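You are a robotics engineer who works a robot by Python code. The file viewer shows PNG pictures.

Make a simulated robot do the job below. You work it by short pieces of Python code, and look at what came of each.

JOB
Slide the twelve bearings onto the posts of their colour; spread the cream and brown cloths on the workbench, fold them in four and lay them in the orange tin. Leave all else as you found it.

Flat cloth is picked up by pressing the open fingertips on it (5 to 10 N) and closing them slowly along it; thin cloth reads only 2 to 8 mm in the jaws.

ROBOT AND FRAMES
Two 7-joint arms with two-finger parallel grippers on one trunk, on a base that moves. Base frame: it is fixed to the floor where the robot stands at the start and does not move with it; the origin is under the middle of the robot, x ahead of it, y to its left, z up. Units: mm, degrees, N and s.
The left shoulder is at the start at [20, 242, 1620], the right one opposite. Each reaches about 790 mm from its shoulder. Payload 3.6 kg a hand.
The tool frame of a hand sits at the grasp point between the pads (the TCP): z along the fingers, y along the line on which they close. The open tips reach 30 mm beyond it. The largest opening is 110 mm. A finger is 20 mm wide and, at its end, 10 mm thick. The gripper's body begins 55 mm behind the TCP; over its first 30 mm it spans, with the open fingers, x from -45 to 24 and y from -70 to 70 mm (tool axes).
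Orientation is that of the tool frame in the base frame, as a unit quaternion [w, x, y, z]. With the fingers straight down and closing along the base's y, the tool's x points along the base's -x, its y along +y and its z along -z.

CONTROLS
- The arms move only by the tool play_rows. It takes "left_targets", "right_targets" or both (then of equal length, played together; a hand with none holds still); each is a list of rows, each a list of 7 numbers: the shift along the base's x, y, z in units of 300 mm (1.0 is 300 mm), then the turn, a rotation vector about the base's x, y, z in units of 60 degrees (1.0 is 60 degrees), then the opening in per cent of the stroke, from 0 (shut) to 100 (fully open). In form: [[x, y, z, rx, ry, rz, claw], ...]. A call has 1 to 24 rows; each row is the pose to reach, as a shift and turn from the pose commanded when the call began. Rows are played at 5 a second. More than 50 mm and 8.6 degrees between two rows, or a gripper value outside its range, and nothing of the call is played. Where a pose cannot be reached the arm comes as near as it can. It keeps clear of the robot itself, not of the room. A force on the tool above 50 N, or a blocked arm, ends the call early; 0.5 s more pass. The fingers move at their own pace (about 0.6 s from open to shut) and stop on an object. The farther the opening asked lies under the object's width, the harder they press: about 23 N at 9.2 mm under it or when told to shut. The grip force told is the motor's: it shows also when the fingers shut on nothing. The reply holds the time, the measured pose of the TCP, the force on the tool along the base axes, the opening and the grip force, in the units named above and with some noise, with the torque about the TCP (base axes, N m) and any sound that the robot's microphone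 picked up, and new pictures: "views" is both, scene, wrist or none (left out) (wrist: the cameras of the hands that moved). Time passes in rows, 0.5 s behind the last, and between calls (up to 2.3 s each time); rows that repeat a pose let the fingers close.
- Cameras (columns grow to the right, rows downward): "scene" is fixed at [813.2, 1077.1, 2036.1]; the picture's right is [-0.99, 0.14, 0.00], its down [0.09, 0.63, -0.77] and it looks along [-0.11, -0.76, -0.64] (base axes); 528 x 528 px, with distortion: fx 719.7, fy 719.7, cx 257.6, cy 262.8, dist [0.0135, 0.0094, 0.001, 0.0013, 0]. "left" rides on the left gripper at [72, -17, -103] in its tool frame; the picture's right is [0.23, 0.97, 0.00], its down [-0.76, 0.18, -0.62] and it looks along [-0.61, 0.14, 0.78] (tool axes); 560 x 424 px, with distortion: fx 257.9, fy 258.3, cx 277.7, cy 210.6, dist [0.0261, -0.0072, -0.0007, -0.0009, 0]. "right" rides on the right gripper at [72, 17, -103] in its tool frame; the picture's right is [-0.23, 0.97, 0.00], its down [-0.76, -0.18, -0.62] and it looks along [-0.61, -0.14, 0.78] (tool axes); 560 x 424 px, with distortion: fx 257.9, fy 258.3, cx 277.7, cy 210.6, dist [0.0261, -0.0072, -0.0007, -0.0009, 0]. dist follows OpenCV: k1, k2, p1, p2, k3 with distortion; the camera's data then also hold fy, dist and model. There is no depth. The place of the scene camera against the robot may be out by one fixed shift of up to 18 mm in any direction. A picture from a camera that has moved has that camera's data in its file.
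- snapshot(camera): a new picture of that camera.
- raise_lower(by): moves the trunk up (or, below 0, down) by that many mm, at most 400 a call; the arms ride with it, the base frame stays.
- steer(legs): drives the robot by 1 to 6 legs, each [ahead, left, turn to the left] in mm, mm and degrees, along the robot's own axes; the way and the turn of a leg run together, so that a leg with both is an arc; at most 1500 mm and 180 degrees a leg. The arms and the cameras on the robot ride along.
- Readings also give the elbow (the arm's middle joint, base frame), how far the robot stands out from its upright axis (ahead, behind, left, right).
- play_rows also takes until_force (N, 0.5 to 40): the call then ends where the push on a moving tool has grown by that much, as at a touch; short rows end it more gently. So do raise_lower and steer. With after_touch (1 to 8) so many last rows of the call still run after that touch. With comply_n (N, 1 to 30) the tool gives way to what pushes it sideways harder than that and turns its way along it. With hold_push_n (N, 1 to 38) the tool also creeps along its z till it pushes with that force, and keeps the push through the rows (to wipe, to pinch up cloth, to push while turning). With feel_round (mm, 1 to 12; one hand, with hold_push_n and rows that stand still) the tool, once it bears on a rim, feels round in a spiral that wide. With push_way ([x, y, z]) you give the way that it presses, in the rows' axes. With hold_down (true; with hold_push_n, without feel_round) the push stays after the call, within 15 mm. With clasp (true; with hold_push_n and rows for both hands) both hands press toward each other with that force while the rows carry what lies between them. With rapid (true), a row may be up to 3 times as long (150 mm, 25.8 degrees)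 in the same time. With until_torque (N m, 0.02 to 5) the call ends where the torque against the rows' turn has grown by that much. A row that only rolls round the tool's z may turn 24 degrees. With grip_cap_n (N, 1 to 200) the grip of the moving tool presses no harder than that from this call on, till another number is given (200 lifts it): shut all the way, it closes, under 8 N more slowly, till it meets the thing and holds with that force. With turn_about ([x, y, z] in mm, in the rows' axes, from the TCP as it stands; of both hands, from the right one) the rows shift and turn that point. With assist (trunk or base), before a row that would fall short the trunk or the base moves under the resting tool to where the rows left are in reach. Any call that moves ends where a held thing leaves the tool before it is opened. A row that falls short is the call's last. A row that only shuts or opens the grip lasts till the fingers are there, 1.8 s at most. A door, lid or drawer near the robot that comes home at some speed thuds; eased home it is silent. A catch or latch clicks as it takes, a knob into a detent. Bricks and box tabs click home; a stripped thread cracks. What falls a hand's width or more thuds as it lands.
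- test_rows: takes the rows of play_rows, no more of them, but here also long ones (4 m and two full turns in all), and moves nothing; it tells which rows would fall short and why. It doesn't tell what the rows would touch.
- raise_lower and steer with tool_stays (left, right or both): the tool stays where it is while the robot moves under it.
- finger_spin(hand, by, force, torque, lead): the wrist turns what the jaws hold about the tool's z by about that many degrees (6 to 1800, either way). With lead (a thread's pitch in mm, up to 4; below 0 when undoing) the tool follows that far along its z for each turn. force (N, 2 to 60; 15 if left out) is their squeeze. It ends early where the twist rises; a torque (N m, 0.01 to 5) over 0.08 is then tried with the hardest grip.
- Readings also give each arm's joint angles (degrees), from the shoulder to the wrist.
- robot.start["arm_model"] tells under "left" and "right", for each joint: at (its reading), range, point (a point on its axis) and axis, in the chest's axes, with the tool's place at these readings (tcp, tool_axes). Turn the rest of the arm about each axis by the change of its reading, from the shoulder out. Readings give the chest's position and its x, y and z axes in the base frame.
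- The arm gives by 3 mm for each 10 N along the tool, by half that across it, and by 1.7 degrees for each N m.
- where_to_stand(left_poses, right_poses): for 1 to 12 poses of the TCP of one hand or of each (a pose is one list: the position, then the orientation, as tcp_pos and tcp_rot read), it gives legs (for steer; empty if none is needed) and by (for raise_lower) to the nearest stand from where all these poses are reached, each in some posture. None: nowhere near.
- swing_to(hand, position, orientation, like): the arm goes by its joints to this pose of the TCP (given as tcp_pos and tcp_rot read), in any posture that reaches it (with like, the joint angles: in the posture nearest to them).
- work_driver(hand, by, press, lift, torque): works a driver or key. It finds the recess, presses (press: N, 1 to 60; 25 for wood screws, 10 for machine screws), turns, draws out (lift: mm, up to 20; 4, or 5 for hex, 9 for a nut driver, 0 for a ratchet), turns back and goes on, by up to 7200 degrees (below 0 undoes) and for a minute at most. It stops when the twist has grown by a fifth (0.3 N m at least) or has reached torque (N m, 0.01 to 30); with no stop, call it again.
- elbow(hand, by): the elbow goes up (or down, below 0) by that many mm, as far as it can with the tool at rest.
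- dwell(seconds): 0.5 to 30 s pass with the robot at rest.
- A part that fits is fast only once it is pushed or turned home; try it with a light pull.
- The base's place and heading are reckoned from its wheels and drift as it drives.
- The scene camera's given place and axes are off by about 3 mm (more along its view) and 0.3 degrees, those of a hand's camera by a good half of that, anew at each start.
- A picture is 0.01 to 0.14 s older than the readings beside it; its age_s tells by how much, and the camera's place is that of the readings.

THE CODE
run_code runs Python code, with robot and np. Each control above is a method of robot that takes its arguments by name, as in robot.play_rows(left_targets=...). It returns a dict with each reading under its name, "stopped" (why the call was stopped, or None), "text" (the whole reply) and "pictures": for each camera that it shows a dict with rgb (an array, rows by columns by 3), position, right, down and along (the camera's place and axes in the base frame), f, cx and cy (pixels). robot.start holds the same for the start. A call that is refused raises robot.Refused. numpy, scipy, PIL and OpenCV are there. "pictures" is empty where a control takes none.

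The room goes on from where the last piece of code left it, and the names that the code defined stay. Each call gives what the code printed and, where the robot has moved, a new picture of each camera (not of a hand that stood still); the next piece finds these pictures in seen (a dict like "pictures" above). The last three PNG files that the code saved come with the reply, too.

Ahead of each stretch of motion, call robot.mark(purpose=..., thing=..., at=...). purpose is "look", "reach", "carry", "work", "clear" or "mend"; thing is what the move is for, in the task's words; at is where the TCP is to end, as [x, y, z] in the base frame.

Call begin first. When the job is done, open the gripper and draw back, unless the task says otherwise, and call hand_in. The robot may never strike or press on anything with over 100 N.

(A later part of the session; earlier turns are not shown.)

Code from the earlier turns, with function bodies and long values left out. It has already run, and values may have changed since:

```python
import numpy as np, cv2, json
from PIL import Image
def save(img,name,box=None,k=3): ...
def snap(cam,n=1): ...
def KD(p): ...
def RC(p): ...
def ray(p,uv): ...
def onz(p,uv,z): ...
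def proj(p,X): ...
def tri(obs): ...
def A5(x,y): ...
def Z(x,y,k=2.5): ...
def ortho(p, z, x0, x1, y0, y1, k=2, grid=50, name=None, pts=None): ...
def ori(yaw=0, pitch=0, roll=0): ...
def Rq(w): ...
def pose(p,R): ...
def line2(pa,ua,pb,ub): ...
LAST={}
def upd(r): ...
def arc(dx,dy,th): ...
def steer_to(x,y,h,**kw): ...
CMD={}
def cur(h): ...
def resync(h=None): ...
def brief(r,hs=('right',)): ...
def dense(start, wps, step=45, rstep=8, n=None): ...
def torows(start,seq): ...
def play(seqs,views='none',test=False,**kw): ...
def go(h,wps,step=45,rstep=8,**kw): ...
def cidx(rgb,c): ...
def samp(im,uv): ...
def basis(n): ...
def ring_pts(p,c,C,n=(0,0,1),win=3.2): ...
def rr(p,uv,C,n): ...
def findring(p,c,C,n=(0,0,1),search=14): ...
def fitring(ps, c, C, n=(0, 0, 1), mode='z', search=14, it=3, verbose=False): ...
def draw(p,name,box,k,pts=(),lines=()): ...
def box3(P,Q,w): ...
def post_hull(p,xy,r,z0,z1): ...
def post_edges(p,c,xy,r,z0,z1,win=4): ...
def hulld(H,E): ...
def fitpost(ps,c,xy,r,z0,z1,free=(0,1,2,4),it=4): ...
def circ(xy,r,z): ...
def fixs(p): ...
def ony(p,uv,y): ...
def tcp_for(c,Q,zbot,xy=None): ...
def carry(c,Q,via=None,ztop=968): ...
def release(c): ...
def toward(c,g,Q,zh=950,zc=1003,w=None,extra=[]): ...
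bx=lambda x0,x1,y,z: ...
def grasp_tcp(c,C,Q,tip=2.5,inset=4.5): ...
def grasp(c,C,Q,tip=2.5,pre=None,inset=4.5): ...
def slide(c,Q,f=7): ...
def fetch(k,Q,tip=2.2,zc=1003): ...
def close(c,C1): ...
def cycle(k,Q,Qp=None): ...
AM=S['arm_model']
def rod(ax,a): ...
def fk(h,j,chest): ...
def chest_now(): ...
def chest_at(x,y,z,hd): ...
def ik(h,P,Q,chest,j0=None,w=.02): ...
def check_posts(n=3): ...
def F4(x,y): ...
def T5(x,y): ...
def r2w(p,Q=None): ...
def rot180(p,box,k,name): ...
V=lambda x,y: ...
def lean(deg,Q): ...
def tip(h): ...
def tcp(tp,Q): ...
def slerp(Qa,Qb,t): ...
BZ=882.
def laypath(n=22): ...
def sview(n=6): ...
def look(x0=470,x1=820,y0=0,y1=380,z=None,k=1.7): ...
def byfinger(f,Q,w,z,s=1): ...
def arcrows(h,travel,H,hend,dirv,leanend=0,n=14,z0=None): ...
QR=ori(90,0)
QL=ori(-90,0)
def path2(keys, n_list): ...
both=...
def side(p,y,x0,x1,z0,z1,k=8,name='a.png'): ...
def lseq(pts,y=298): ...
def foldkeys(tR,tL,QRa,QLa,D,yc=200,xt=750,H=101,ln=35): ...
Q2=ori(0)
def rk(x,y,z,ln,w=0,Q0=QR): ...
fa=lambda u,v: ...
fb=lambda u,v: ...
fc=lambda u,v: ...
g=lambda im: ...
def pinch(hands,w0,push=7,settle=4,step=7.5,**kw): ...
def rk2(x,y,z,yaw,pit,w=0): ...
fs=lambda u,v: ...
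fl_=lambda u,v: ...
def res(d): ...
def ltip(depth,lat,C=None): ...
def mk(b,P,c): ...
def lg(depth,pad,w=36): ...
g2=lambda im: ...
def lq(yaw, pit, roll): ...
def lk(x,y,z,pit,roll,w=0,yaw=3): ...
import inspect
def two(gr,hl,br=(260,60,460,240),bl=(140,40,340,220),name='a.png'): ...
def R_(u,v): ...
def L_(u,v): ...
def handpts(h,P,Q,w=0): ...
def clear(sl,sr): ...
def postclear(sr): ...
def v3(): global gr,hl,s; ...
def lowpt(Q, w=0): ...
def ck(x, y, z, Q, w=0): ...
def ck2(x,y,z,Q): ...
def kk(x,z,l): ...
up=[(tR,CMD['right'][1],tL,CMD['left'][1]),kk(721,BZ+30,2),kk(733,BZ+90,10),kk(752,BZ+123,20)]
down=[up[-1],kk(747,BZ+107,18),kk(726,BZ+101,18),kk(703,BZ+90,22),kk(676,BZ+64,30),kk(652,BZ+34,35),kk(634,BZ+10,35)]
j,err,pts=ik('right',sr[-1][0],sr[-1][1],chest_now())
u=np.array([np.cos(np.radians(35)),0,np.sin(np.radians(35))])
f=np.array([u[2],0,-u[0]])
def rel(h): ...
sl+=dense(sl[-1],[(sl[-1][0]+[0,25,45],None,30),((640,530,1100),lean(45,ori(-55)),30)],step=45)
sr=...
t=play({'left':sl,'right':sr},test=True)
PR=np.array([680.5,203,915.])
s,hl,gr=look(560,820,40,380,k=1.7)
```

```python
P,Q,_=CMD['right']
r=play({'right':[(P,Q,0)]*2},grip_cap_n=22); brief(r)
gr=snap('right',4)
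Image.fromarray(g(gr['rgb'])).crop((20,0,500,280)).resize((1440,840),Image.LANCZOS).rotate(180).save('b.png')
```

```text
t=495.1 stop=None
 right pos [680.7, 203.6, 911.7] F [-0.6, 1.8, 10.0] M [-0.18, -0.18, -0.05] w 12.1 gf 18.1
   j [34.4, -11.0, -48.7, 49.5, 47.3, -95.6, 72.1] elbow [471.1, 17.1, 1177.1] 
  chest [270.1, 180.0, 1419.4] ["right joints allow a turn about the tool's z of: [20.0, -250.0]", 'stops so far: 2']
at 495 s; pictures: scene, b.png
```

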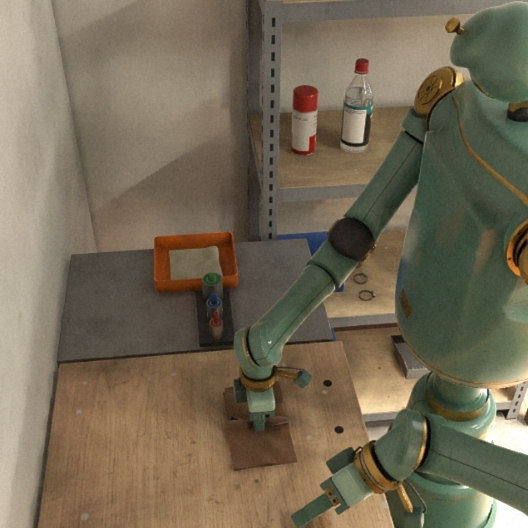

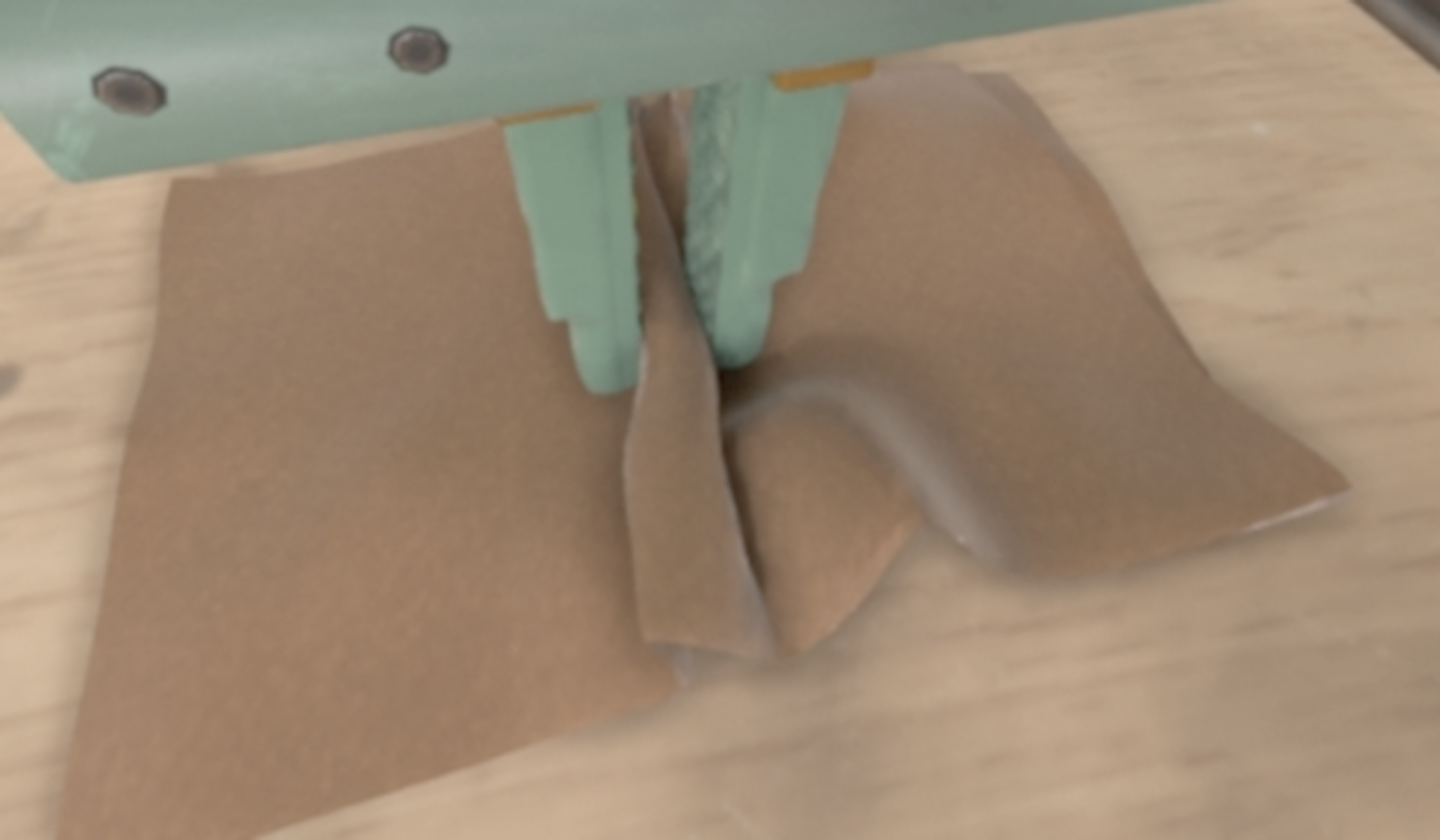

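```python
P,Q,_=CMD['right']
robot.mark(purpose='work',thing='brown cloth',at=list(np.round(P+[0,0,22])))
r=play({'right':[(P+[0,0,2.5],Q,0),(P+[0,0,4],Q,0),(P+[0,0,5],Q,0),(P+[0,0,12],Q,0),(P+[0,0,22],Q,0)]},grip_cap_n=23); brief(r)
s,hl,gr=look(560,820,40,380,k=1.7)
Image.fromarray(g(gr['rgb'])).crop((20,0,500,280)).resize((1440,840),Image.LANCZOS).rotate(180).save('b.png')
```

```text
t=496.6 stop=None
 right pos [680.3, 201.9, 929.9] F [-0.9, 1.3, -0.8] M [-0.16, -0.12, -0.04] w 11.3 gf 16.2
   j [33.3, -10.0, -47.0, 55.3, 49.0, -102.1, 75.0] elbow [466.9, 11.2, 1172.9] 
  chest [270.9, 180.0, 1419.4] ["right joints allow a turn about the tool's z of: [20.0, -250.0]", 'stops so far: 2']
at 497 s; pictures: scene, right, a.png, b.png
```

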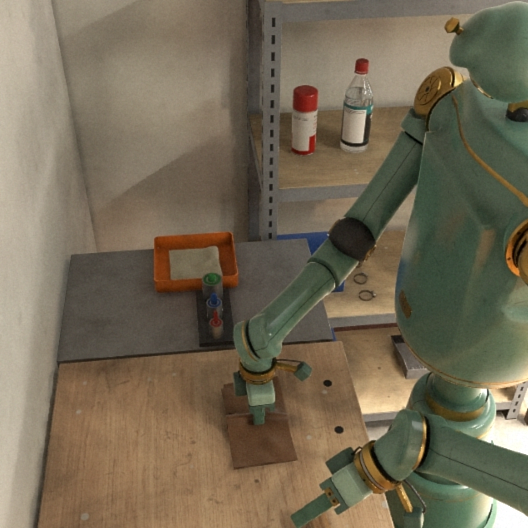

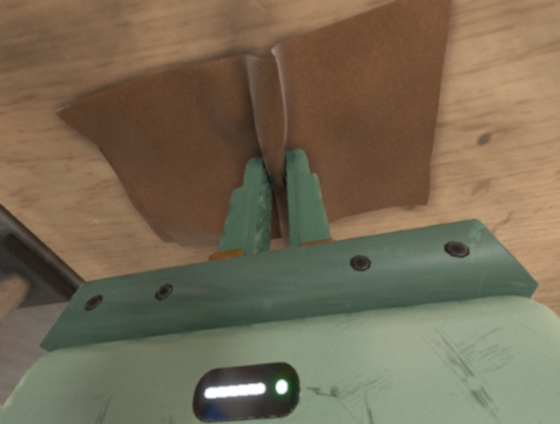

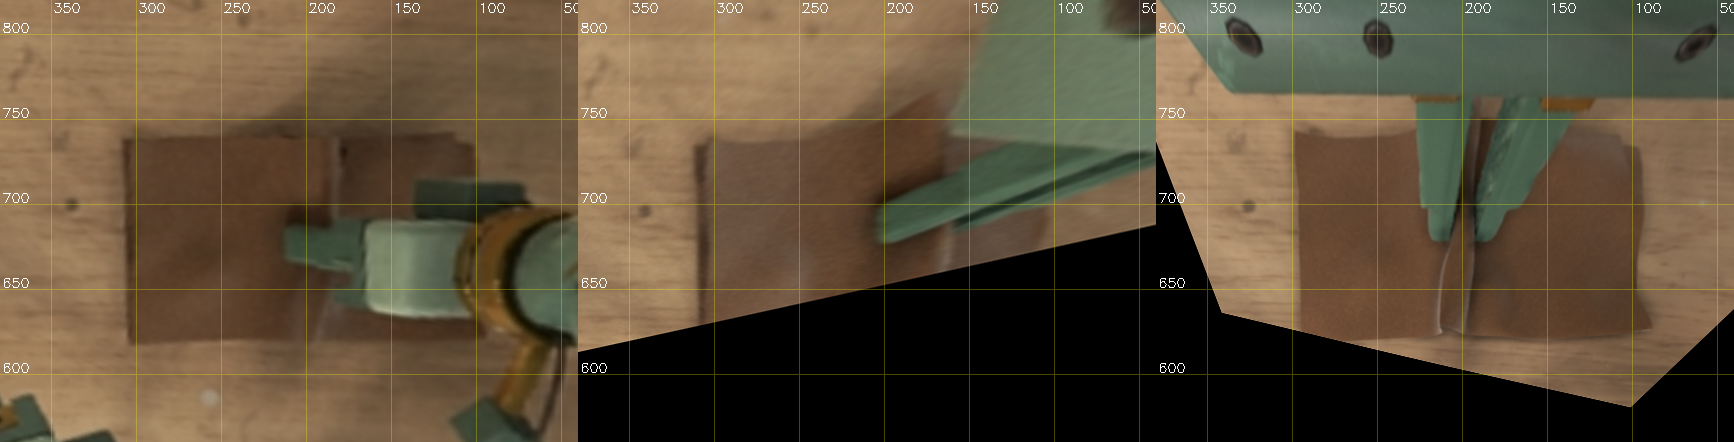

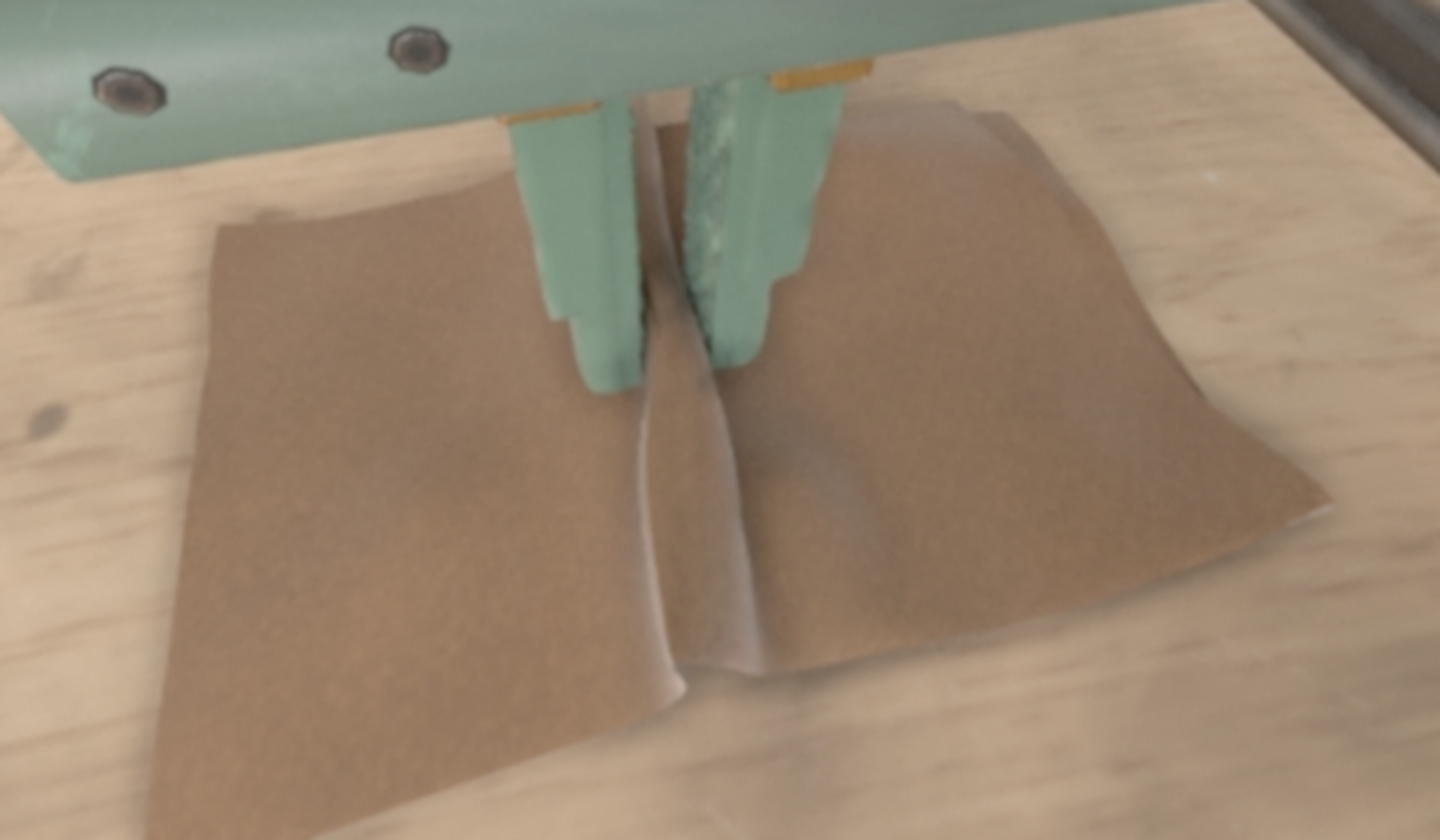

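```python
P,Q,_=CMD['right']
robot.mark(purpose='work',thing='brown cloth',at=[680,203,1035])
r=go('right',[((680.5,203,1035),Q2,0)],step=24); brief(r)
gr=snap('right',4); hl=snap('left',4); s=sview()
both(hl,gr)
Image.fromarray(g2(s['rgb'])).crop((200,330,330,470)).resize((910,980),Image.LANCZOS).save('c.png')
```

```text
t=498.1 stop=None
 right pos [680.3, 201.3, 1030.4] F [-0.7, 1.3, -0.6] M [-0.16, -0.09, -0.04] w 11.3 gf 16.0
   j [31.6, -12.0, -38.2, 74.5, 60.2, -133.9, 90.6] elbow [462.1, 18.1, 1172.2] 
  chest [270.8, 180.0, 1419.6] ["right joints allow a turn about the tool's z of: [0.0, -270.0]", 'stops so far: 2']
at 499 s; pictures: scene, right, b.png, c.png
```

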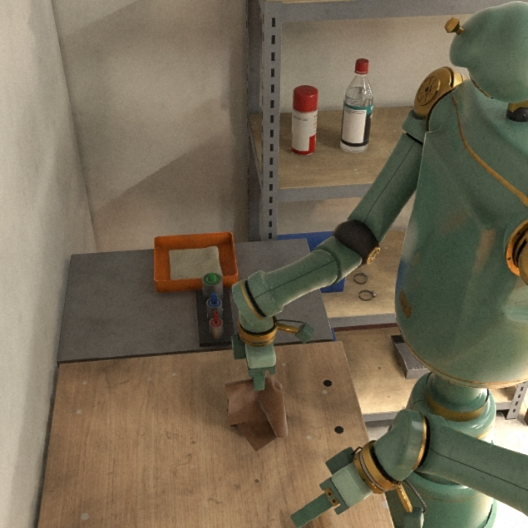

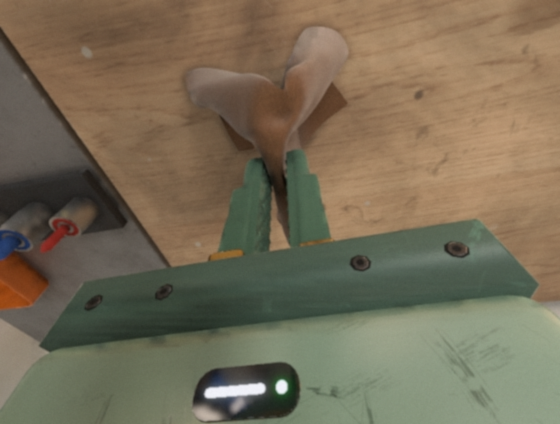

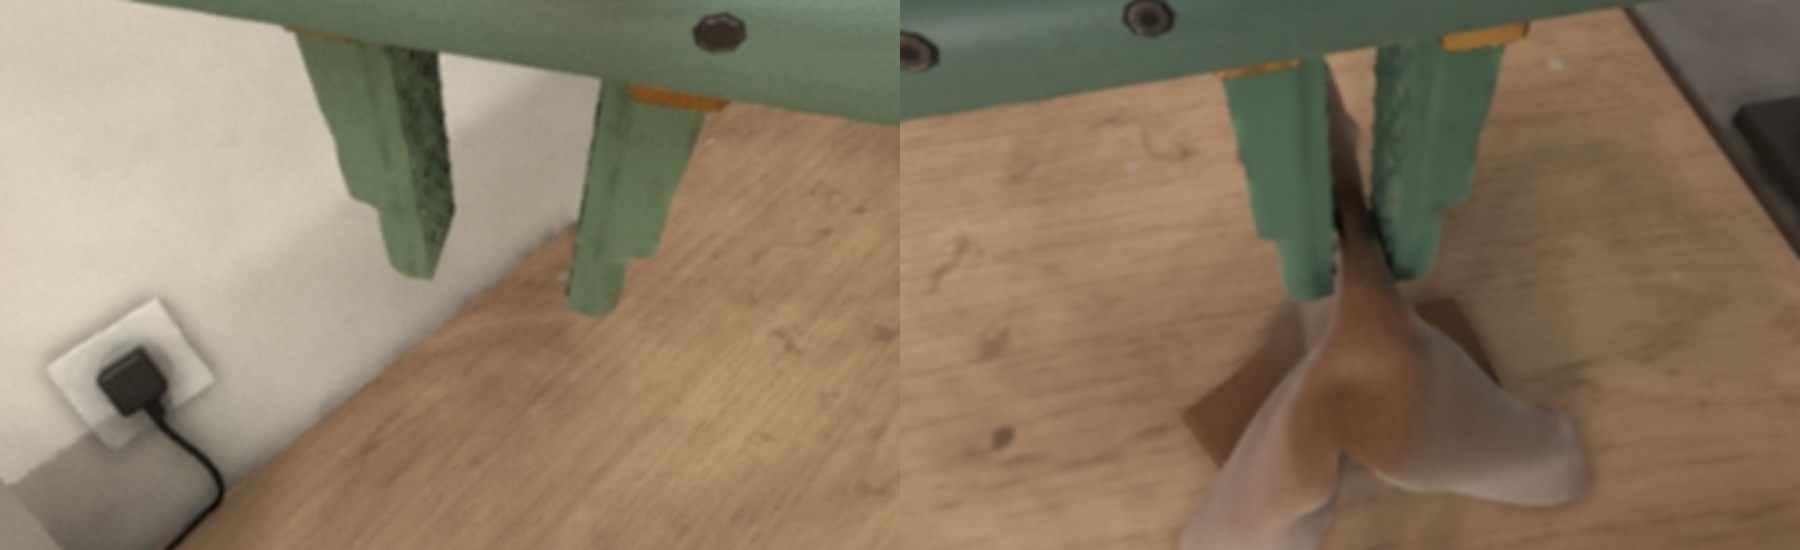

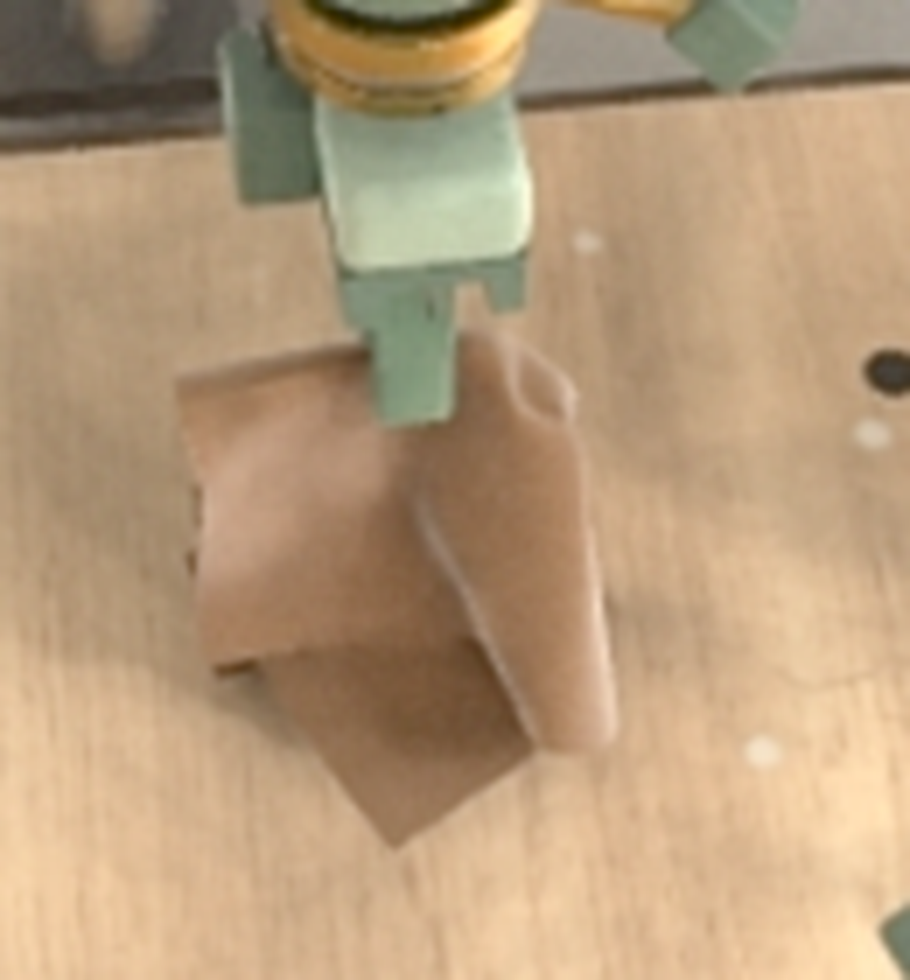

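```python
s,hl,gr=look(580,800,90,330,z=883,k=2.4)
Image.fromarray(g(gr['rgb'])).crop((150,0,400,230)).resize((1000,920),Image.LANCZOS).rotate(180).save('b.png')
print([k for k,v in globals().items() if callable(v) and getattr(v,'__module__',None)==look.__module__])
```

```text
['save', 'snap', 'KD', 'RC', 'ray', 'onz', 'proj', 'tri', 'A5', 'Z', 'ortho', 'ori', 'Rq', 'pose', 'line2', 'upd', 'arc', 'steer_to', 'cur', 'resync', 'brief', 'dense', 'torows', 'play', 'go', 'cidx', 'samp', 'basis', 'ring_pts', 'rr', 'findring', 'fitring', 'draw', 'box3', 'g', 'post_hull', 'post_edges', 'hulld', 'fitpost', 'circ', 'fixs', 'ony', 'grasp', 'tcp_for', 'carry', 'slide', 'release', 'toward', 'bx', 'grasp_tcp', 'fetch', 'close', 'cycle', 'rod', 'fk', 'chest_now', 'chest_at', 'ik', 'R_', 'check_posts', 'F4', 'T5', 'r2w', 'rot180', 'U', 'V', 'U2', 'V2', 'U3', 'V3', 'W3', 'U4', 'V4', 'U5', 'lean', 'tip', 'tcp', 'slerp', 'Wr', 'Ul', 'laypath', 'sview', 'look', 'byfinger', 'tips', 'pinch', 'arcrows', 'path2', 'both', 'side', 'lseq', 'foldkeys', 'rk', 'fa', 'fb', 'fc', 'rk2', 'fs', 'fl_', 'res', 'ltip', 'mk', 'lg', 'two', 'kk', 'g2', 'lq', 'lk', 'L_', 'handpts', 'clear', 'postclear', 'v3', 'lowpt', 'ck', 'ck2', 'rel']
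at 499 s; pictures: a.png, b.png
```

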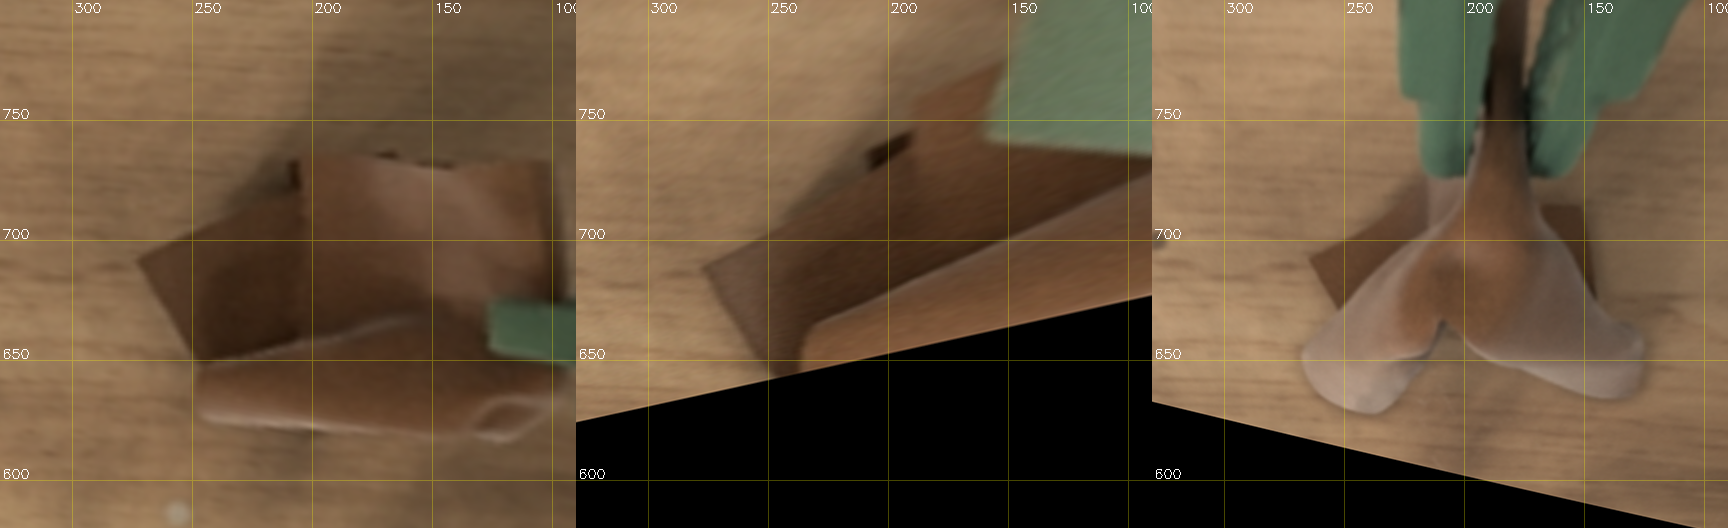

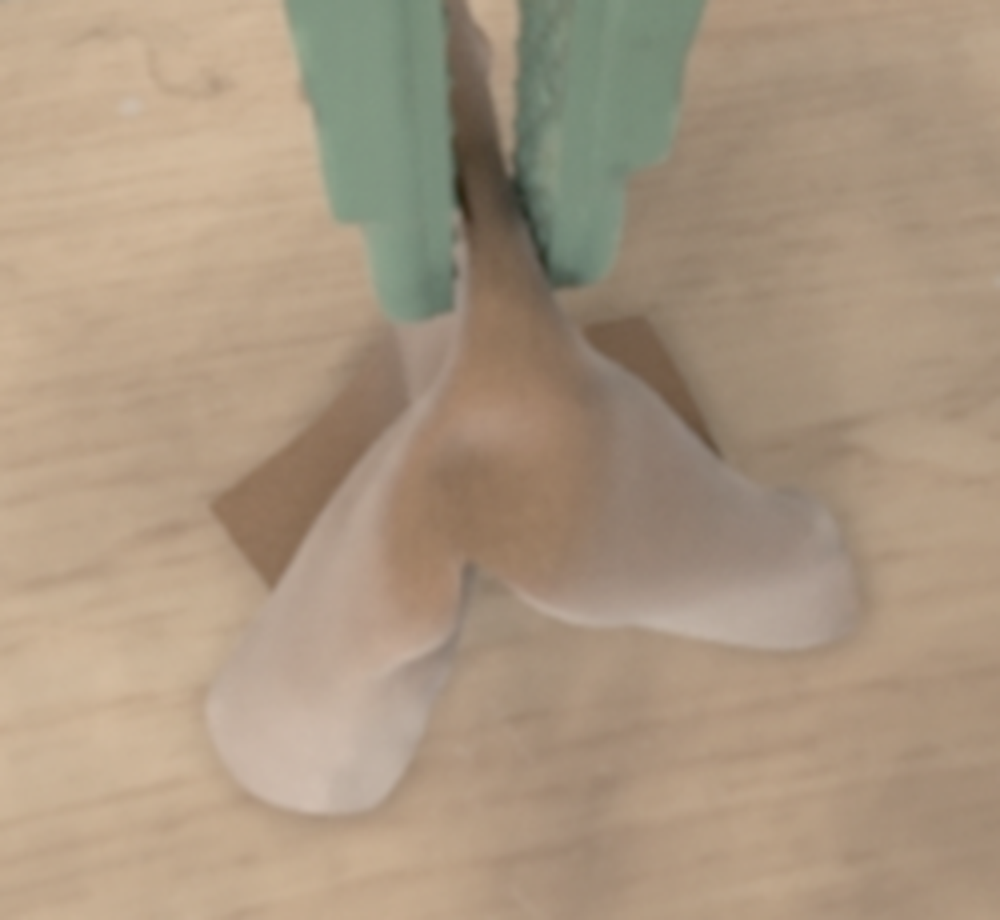

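```python
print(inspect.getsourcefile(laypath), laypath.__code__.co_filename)
import linecache
src=linecache.getlines(laypath.__code__.co_filename); print(''.join(src)[:2500])
print('-----'); src=linecache.getlines(byfinger.__code__.co_filename); print(''.join(src)[:2500])
```

```text
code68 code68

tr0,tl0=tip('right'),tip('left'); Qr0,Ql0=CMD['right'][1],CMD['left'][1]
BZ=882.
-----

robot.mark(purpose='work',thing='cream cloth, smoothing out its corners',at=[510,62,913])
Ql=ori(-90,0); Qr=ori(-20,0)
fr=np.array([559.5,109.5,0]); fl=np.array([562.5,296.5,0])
at 499 s; pictures: none, as the robot has not moved
```

```python
ks=[rk2(625,203,996,0,8),rk2(580,203,975,0,14),rk2(558,203,942,0,16),rk2(552,203,910,0,16)]
sr=dense(CMD['right'],ks,step=24,rstep=6)
t=play({'right':sr},test=True); print(clear([tuple(CMD['left'])],sr))
j,err,pts=ik('right',sr[-1][0],sr[-1][1],chest_now()); print(np.round(j),np.round(pts[3]))
if 'every row' in t['text']:
    robot.mark(purpose='mend',thing='brown cloth',at=list(np.round(sr[-1][0])))
    r=play({'right':sr}); brief(r)
    s,hl,gr=look(480,800,50,360,z=883,k=1.8)
    Image.fromarray(g2(s['rgb'])).crop((210,350,360,480)).resize((1050,910),Image.LANCZOS).save('c.png')
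```

```text
TEST 10 every row is in reach
[188. 183. 180. 180. 180. 180. 180. 183. 186. 191.]
[  13.    4.  -65.   95.   33. -109.   99.] [ 363.  -56. 1116.]
t=501.5 stop=None
 right pos [543.0, 202.0, 933.9] F [-0.6, 1.3, -0.5] M [-0.15, -0.09, -0.08] w 11.3 gf 16.2
   j [13.6, 4.1, -65.7, 94.6, 33.9, -108.8, 100.2] elbow [367.2, -59.1, 1116.2] 
  chest [270.8, 179.8, 1419.1] ["right joints allow a turn about the tool's z of: [40.0, -320.0]", 'stops so far: 2']
at 502 s; pictures: scene, right, a.png, c.png
```

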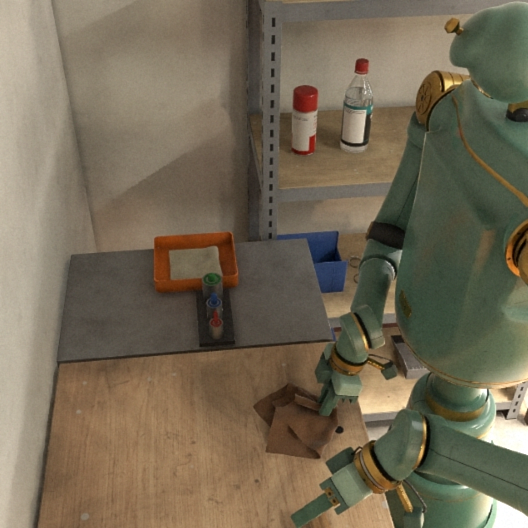

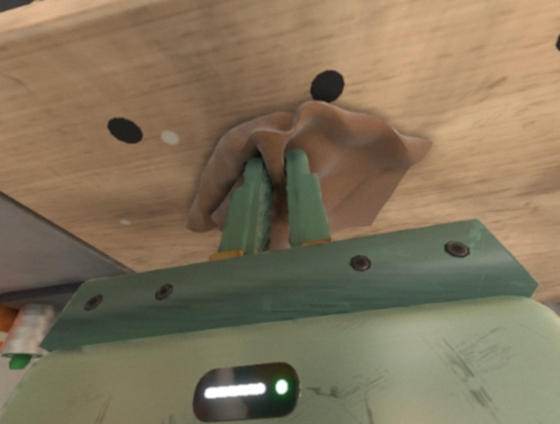

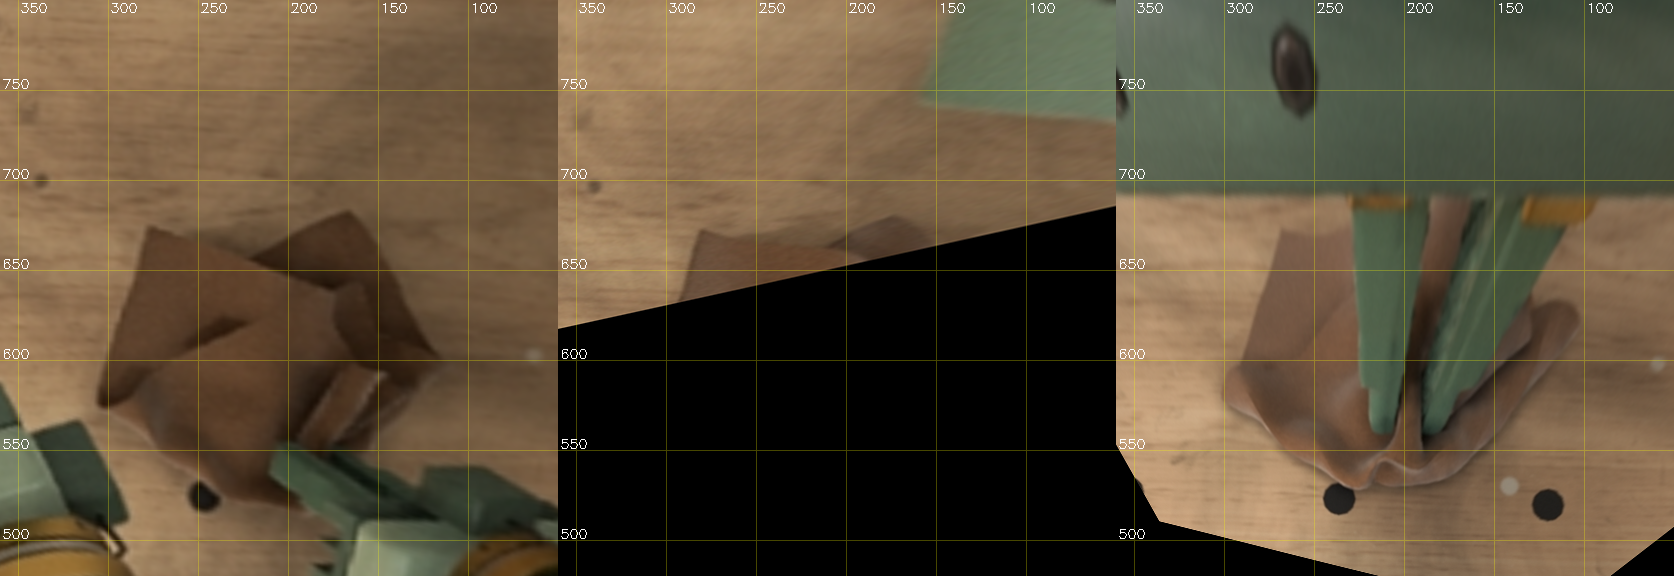

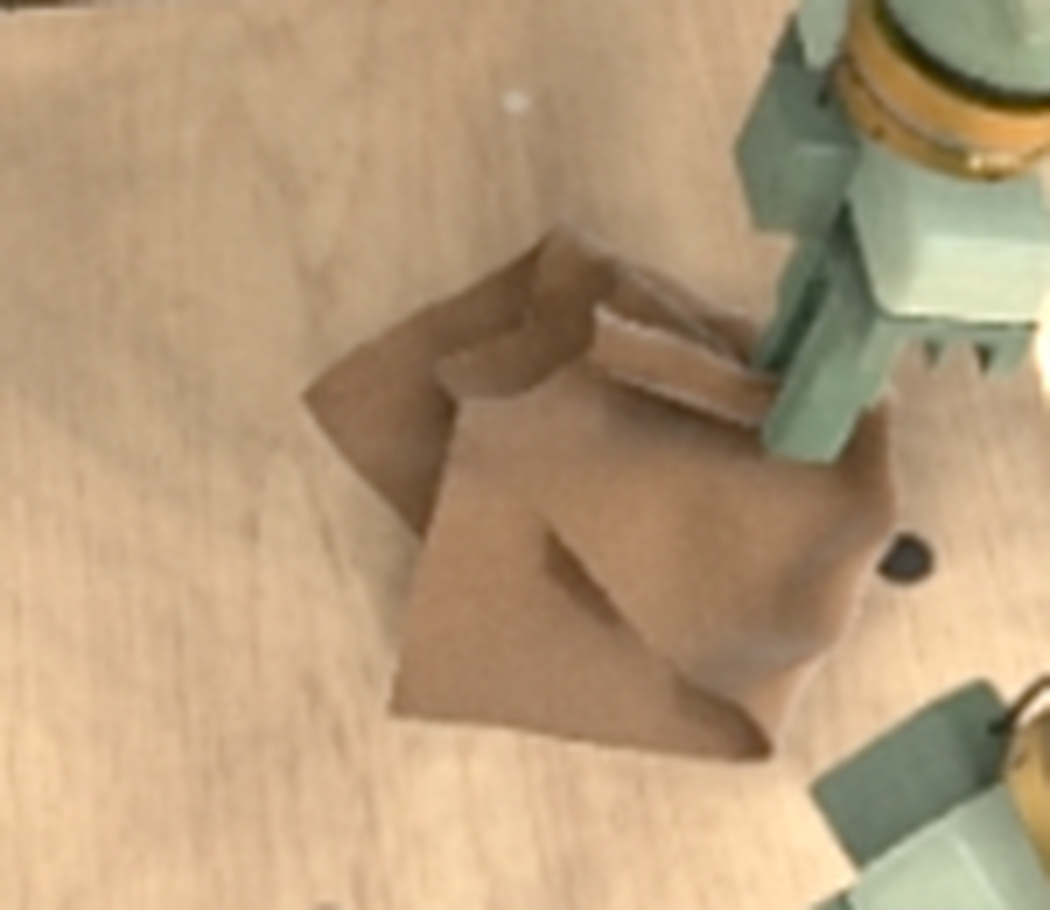

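```python
jr=np.array([40,20,-85,85,50,-85,10.]); jl=np.array([50,30,-98,90,55,-80,10.])
for x,z,ln in [(700,900,0),(640,1000,15),(580,1080,30),(540,1115,30),(540,1115,45),(540,1115,15),(570,1075,30),(620,1010,25),(680,945,15),(735,890,0)]:
    out=[]
    for h,y,Q0,j0 in(('right',100,QR,jr),('left',320,QL,jl)):
        Q=lean(ln,Q0); j,err,pts=ik(h,tcp((x,y,z),Q),Q,chest_now(),j0); out.append('%s e%.0f elb%s'%(np.round(j),err,np.round(pts[3])))
    print(x,z,ln,*out)
print(AM['right']['range'])
```

```text
700 900 0 [ 47.  13. -75.  66.  76. -91. -11.] e0 elb[ 515. -105. 1208.] [ 54.  24. -88.  74.  83. -81. -12.] e0 elb[ 530.  521. 1240.]
640 1000 15 [  50.   27.  -83.  109.   70. -106.   23.] e0 elb[ 507. -179. 1229.] [ 59.  39. -94. 116.  69. -93.  22.] e0 elb[ 516.  593. 1281.]
580 1080 30 [  40.   27.  -79.  135.   68. -140.   48.] e0 elb[ 474. -180. 1196.] [  55.   42.  -94.  141.   64. -121.   48.] e4 elb[ 498.  606. 1270.]
540 1115 30 [  76.   19. -109.  141.   88. -132.   81.] e10 elb[ 578. -140. 1331.] [ 101.   15. -132.  141.   78.  -97.   77.] e44 elb[ 599.  479. 1455.]
540 1115 45 [   5.   16.  -68.  141.   17. -137.   15.] e13 elb[ 318. -123. 1113.] [ -15.   14.  -50.  141.   -9. -109.  -13.] e47 elb[ 224.  478. 1118.]
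540 1115 15 [  79.   26. -102.  138.   94. -114.   61.] e0 elb[ 573. -174. 1352.] [  88.   37. -111.  141.   90. -101.   50.] e18 elb[ 560.  584. 1393.]
570 1075 30 [  26.   24.  -69.  136.   61. -144.   39.] e0 elb[ 420. -164. 1154.] [  52.   41.  -93.  141.   63. -123.   49.] e7 elb[ 492.  603. 1258.]
620 1010 25 [  41.   28.  -81.  119.   57. -113.   29.] e0 elb[ 477. -185. 1201.] [  53.   41.  -94.  125.   55. -100.   31.] e0 elb[ 493.  603. 1260.]
680 945 15 [ 46.  23. -81.  93.  62. -93.  10.] e0 elb[ 502. -157. 1212.] [ 55.  34. -94.  99.  64. -82.  11.] e0 elb[ 517.  570. 1258.]
735 890 0 [ 49.   6. -72.  51.  74. -86. -21.] e0 elb[ 525.  -70. 1214.] [ 53.  19. -84.  60.  83. -80. -21.] e0 elb[ 537.  491. 1234.]
[[-66.0, 170.0], [-23.0, 147.0], [-147.0, 147.0], [2.0, 144.0], [-164.0, 164.0], [-164.0, 164.0], [-172.0, 172.0]]
at 502 s; pictures: none, as the robot has not moved
```

```python
P,Q,_=CMD['right']
QLb=ori(-105); QRb=ori(110)
sr=[(P,Q,26),(P,Q,30),(P+[0,0,15],Q,30),(P+[0,-3,45],Q,34)]
sr+=dense(sr[-1],[((600,110,1010),ori(55,10),36),((645,70,1000),QRb,36)],step=45,rstep=8.4)
sl=dense(CMD['left'],[((640,400,1040),slerp(CMD['left'][1],QLb,.6),36),((638,290,985),QLb,36)],step=45,rstep=6)
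sl=[tuple(CMD['left'])]*max(0,len(sr)-len(sl))+sl
print(len(sr),clear(sl,sr),postclear(sr)); t=play({'left':sl,'right':sr},test=True)
j=np.array(LAST['right_joint angles'],float); ey=[]
for p_,q_,w_ in sr: j,e_,pts=ik('right',p_,q_,chest_now(),j); ey.append(round(pts[3][1]))
print(ey)
if 'every row' in t['text'] and clear(sl,sr).min()>30 and min(ey)>-280:
    robot.mark(purpose='mend',thing='brown cloth',at=[638,290,985])
    r=play({'left':sl,'right':sr}); brief(r,('left','right'))
    s,hl,gr=look(500,740,80,350,z=883,k=2.1); both(hl,gr)
```

```text
18 [191. 191. 187. 185. 195. 207. 204. 202. 201. 202. 204. 200. 197. 191. 186. 155. 123.  92.] 130
TEST 18 every row is in reach
[-58, -58, -56, -51, -70, -88, -106, -122, -137, -150, -162, -164, -165, -166, -166, -166, -165, -164]
t=506.0 stop=None
 left pos [637.8, 291.1, 982.5] F [-0.9, -0.2, 1.1] M [0.03, -0.12, 0.03] w 35.5 gf 0.1
   j [65.2, 28.2, -102.8, 96.1, 87.0, -82.4, -5.1] elbow [551.1, 540.0, 1288.0]
 right pos [644.3, 69.1, 996.3] F [-1.8, 1.8, -1.3] M [-0.24, -0.25, -0.06] w 34.3 gf 0.1
   j [39.5, 24.1, -65.4, 95.9, 81.1, -113.3, -13.1] elbow [479.8, -168.1, 1196.0] 
  chest [270.6, 180.0, 1419.8] ["left joints allow a turn about the tool's z of: [160.0, -170.0]", "right joints allow a turn about the tool's z of: [210.0, -160.0]", 'stops so far: 2']
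at 506 s; pictures: scene, right, left, a.png, b.png
```

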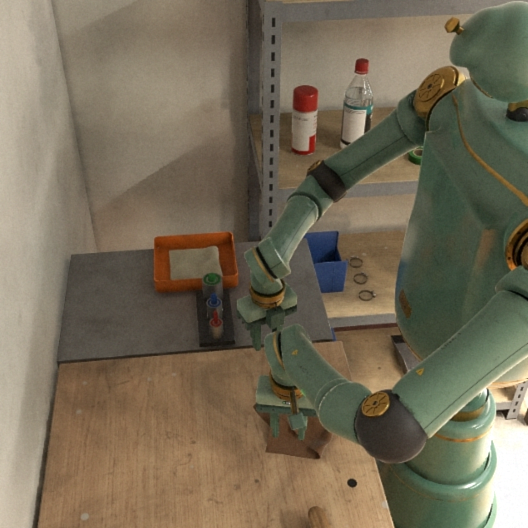

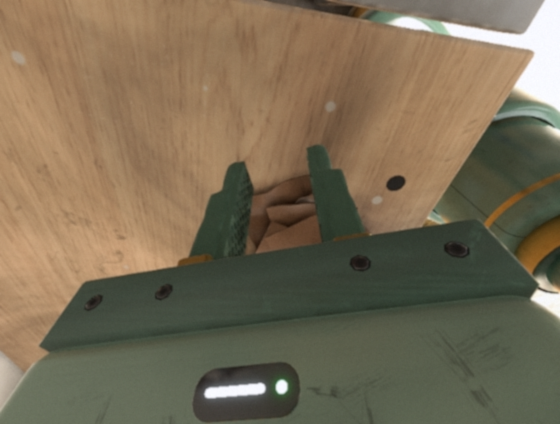

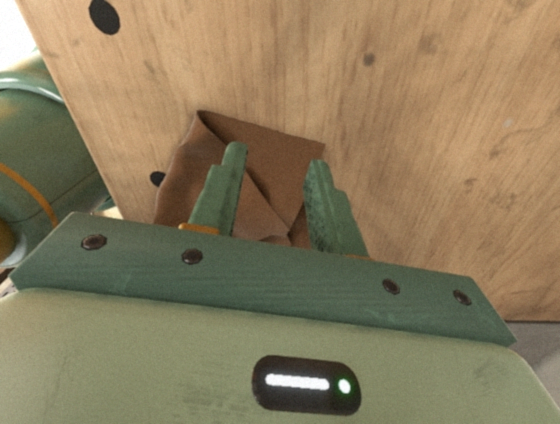

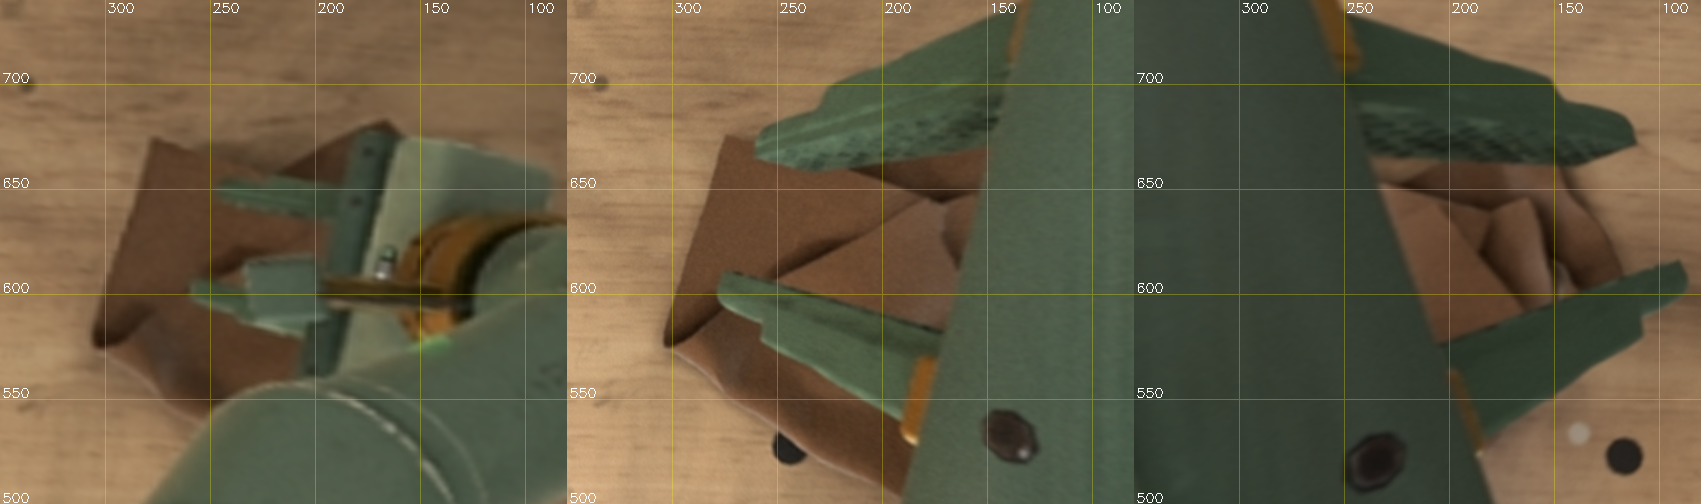

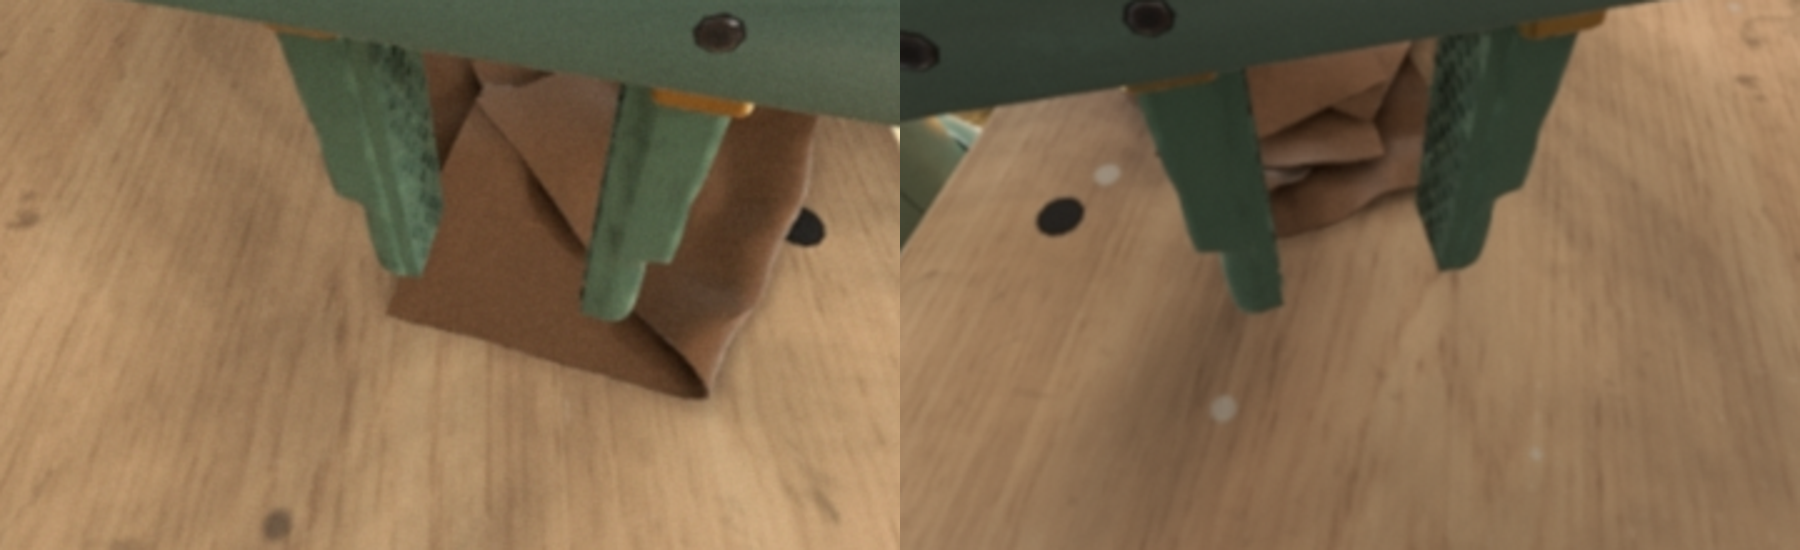

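```python
QLb=ori(-106); PL=np.array([637.5,271,914.])
robot.mark(purpose='mend',thing='brown cloth',at=list(PL))
r=go('left',[(PL+[0,0,26],QLb,38)],step=25)
r=pinch({'left':(PL,QLb,(0,0,0))},38,push=7)
if r['left_width']<4.5 and r['left_width']>1:
    P=CMD['left'][0]
    robot.mark(purpose='mend',thing='brown cloth',at=[662,335,932])
    r=go('left',[(P+[0,3,14],None,0),((662,335,932),ori(-92),0)],step=20); brief(r,('left',))
s,hl,gr=look(500,760,80,370,z=883,k=2); both(hl,gr)
```

```text
t=510.2 stop=None
 left pos [638.2, 271.2, 911.8] F [-0.5, -1.0, 6.9] M [0.05, -0.1, 0.02] w 0.0 gf 17.7
   j [57.1, 20.9, -102.9, 81.7, 79.6, -74.5, -11.9] elbow [540.1, 503.1, 1246.1] 
  chest [270.6, 179.5, 1419.8] ["left joints allow a turn about the tool's z of: [160.0, -190.0]", 'stops so far: 2']
at 510 s; pictures: scene, left, a.png, b.png
```

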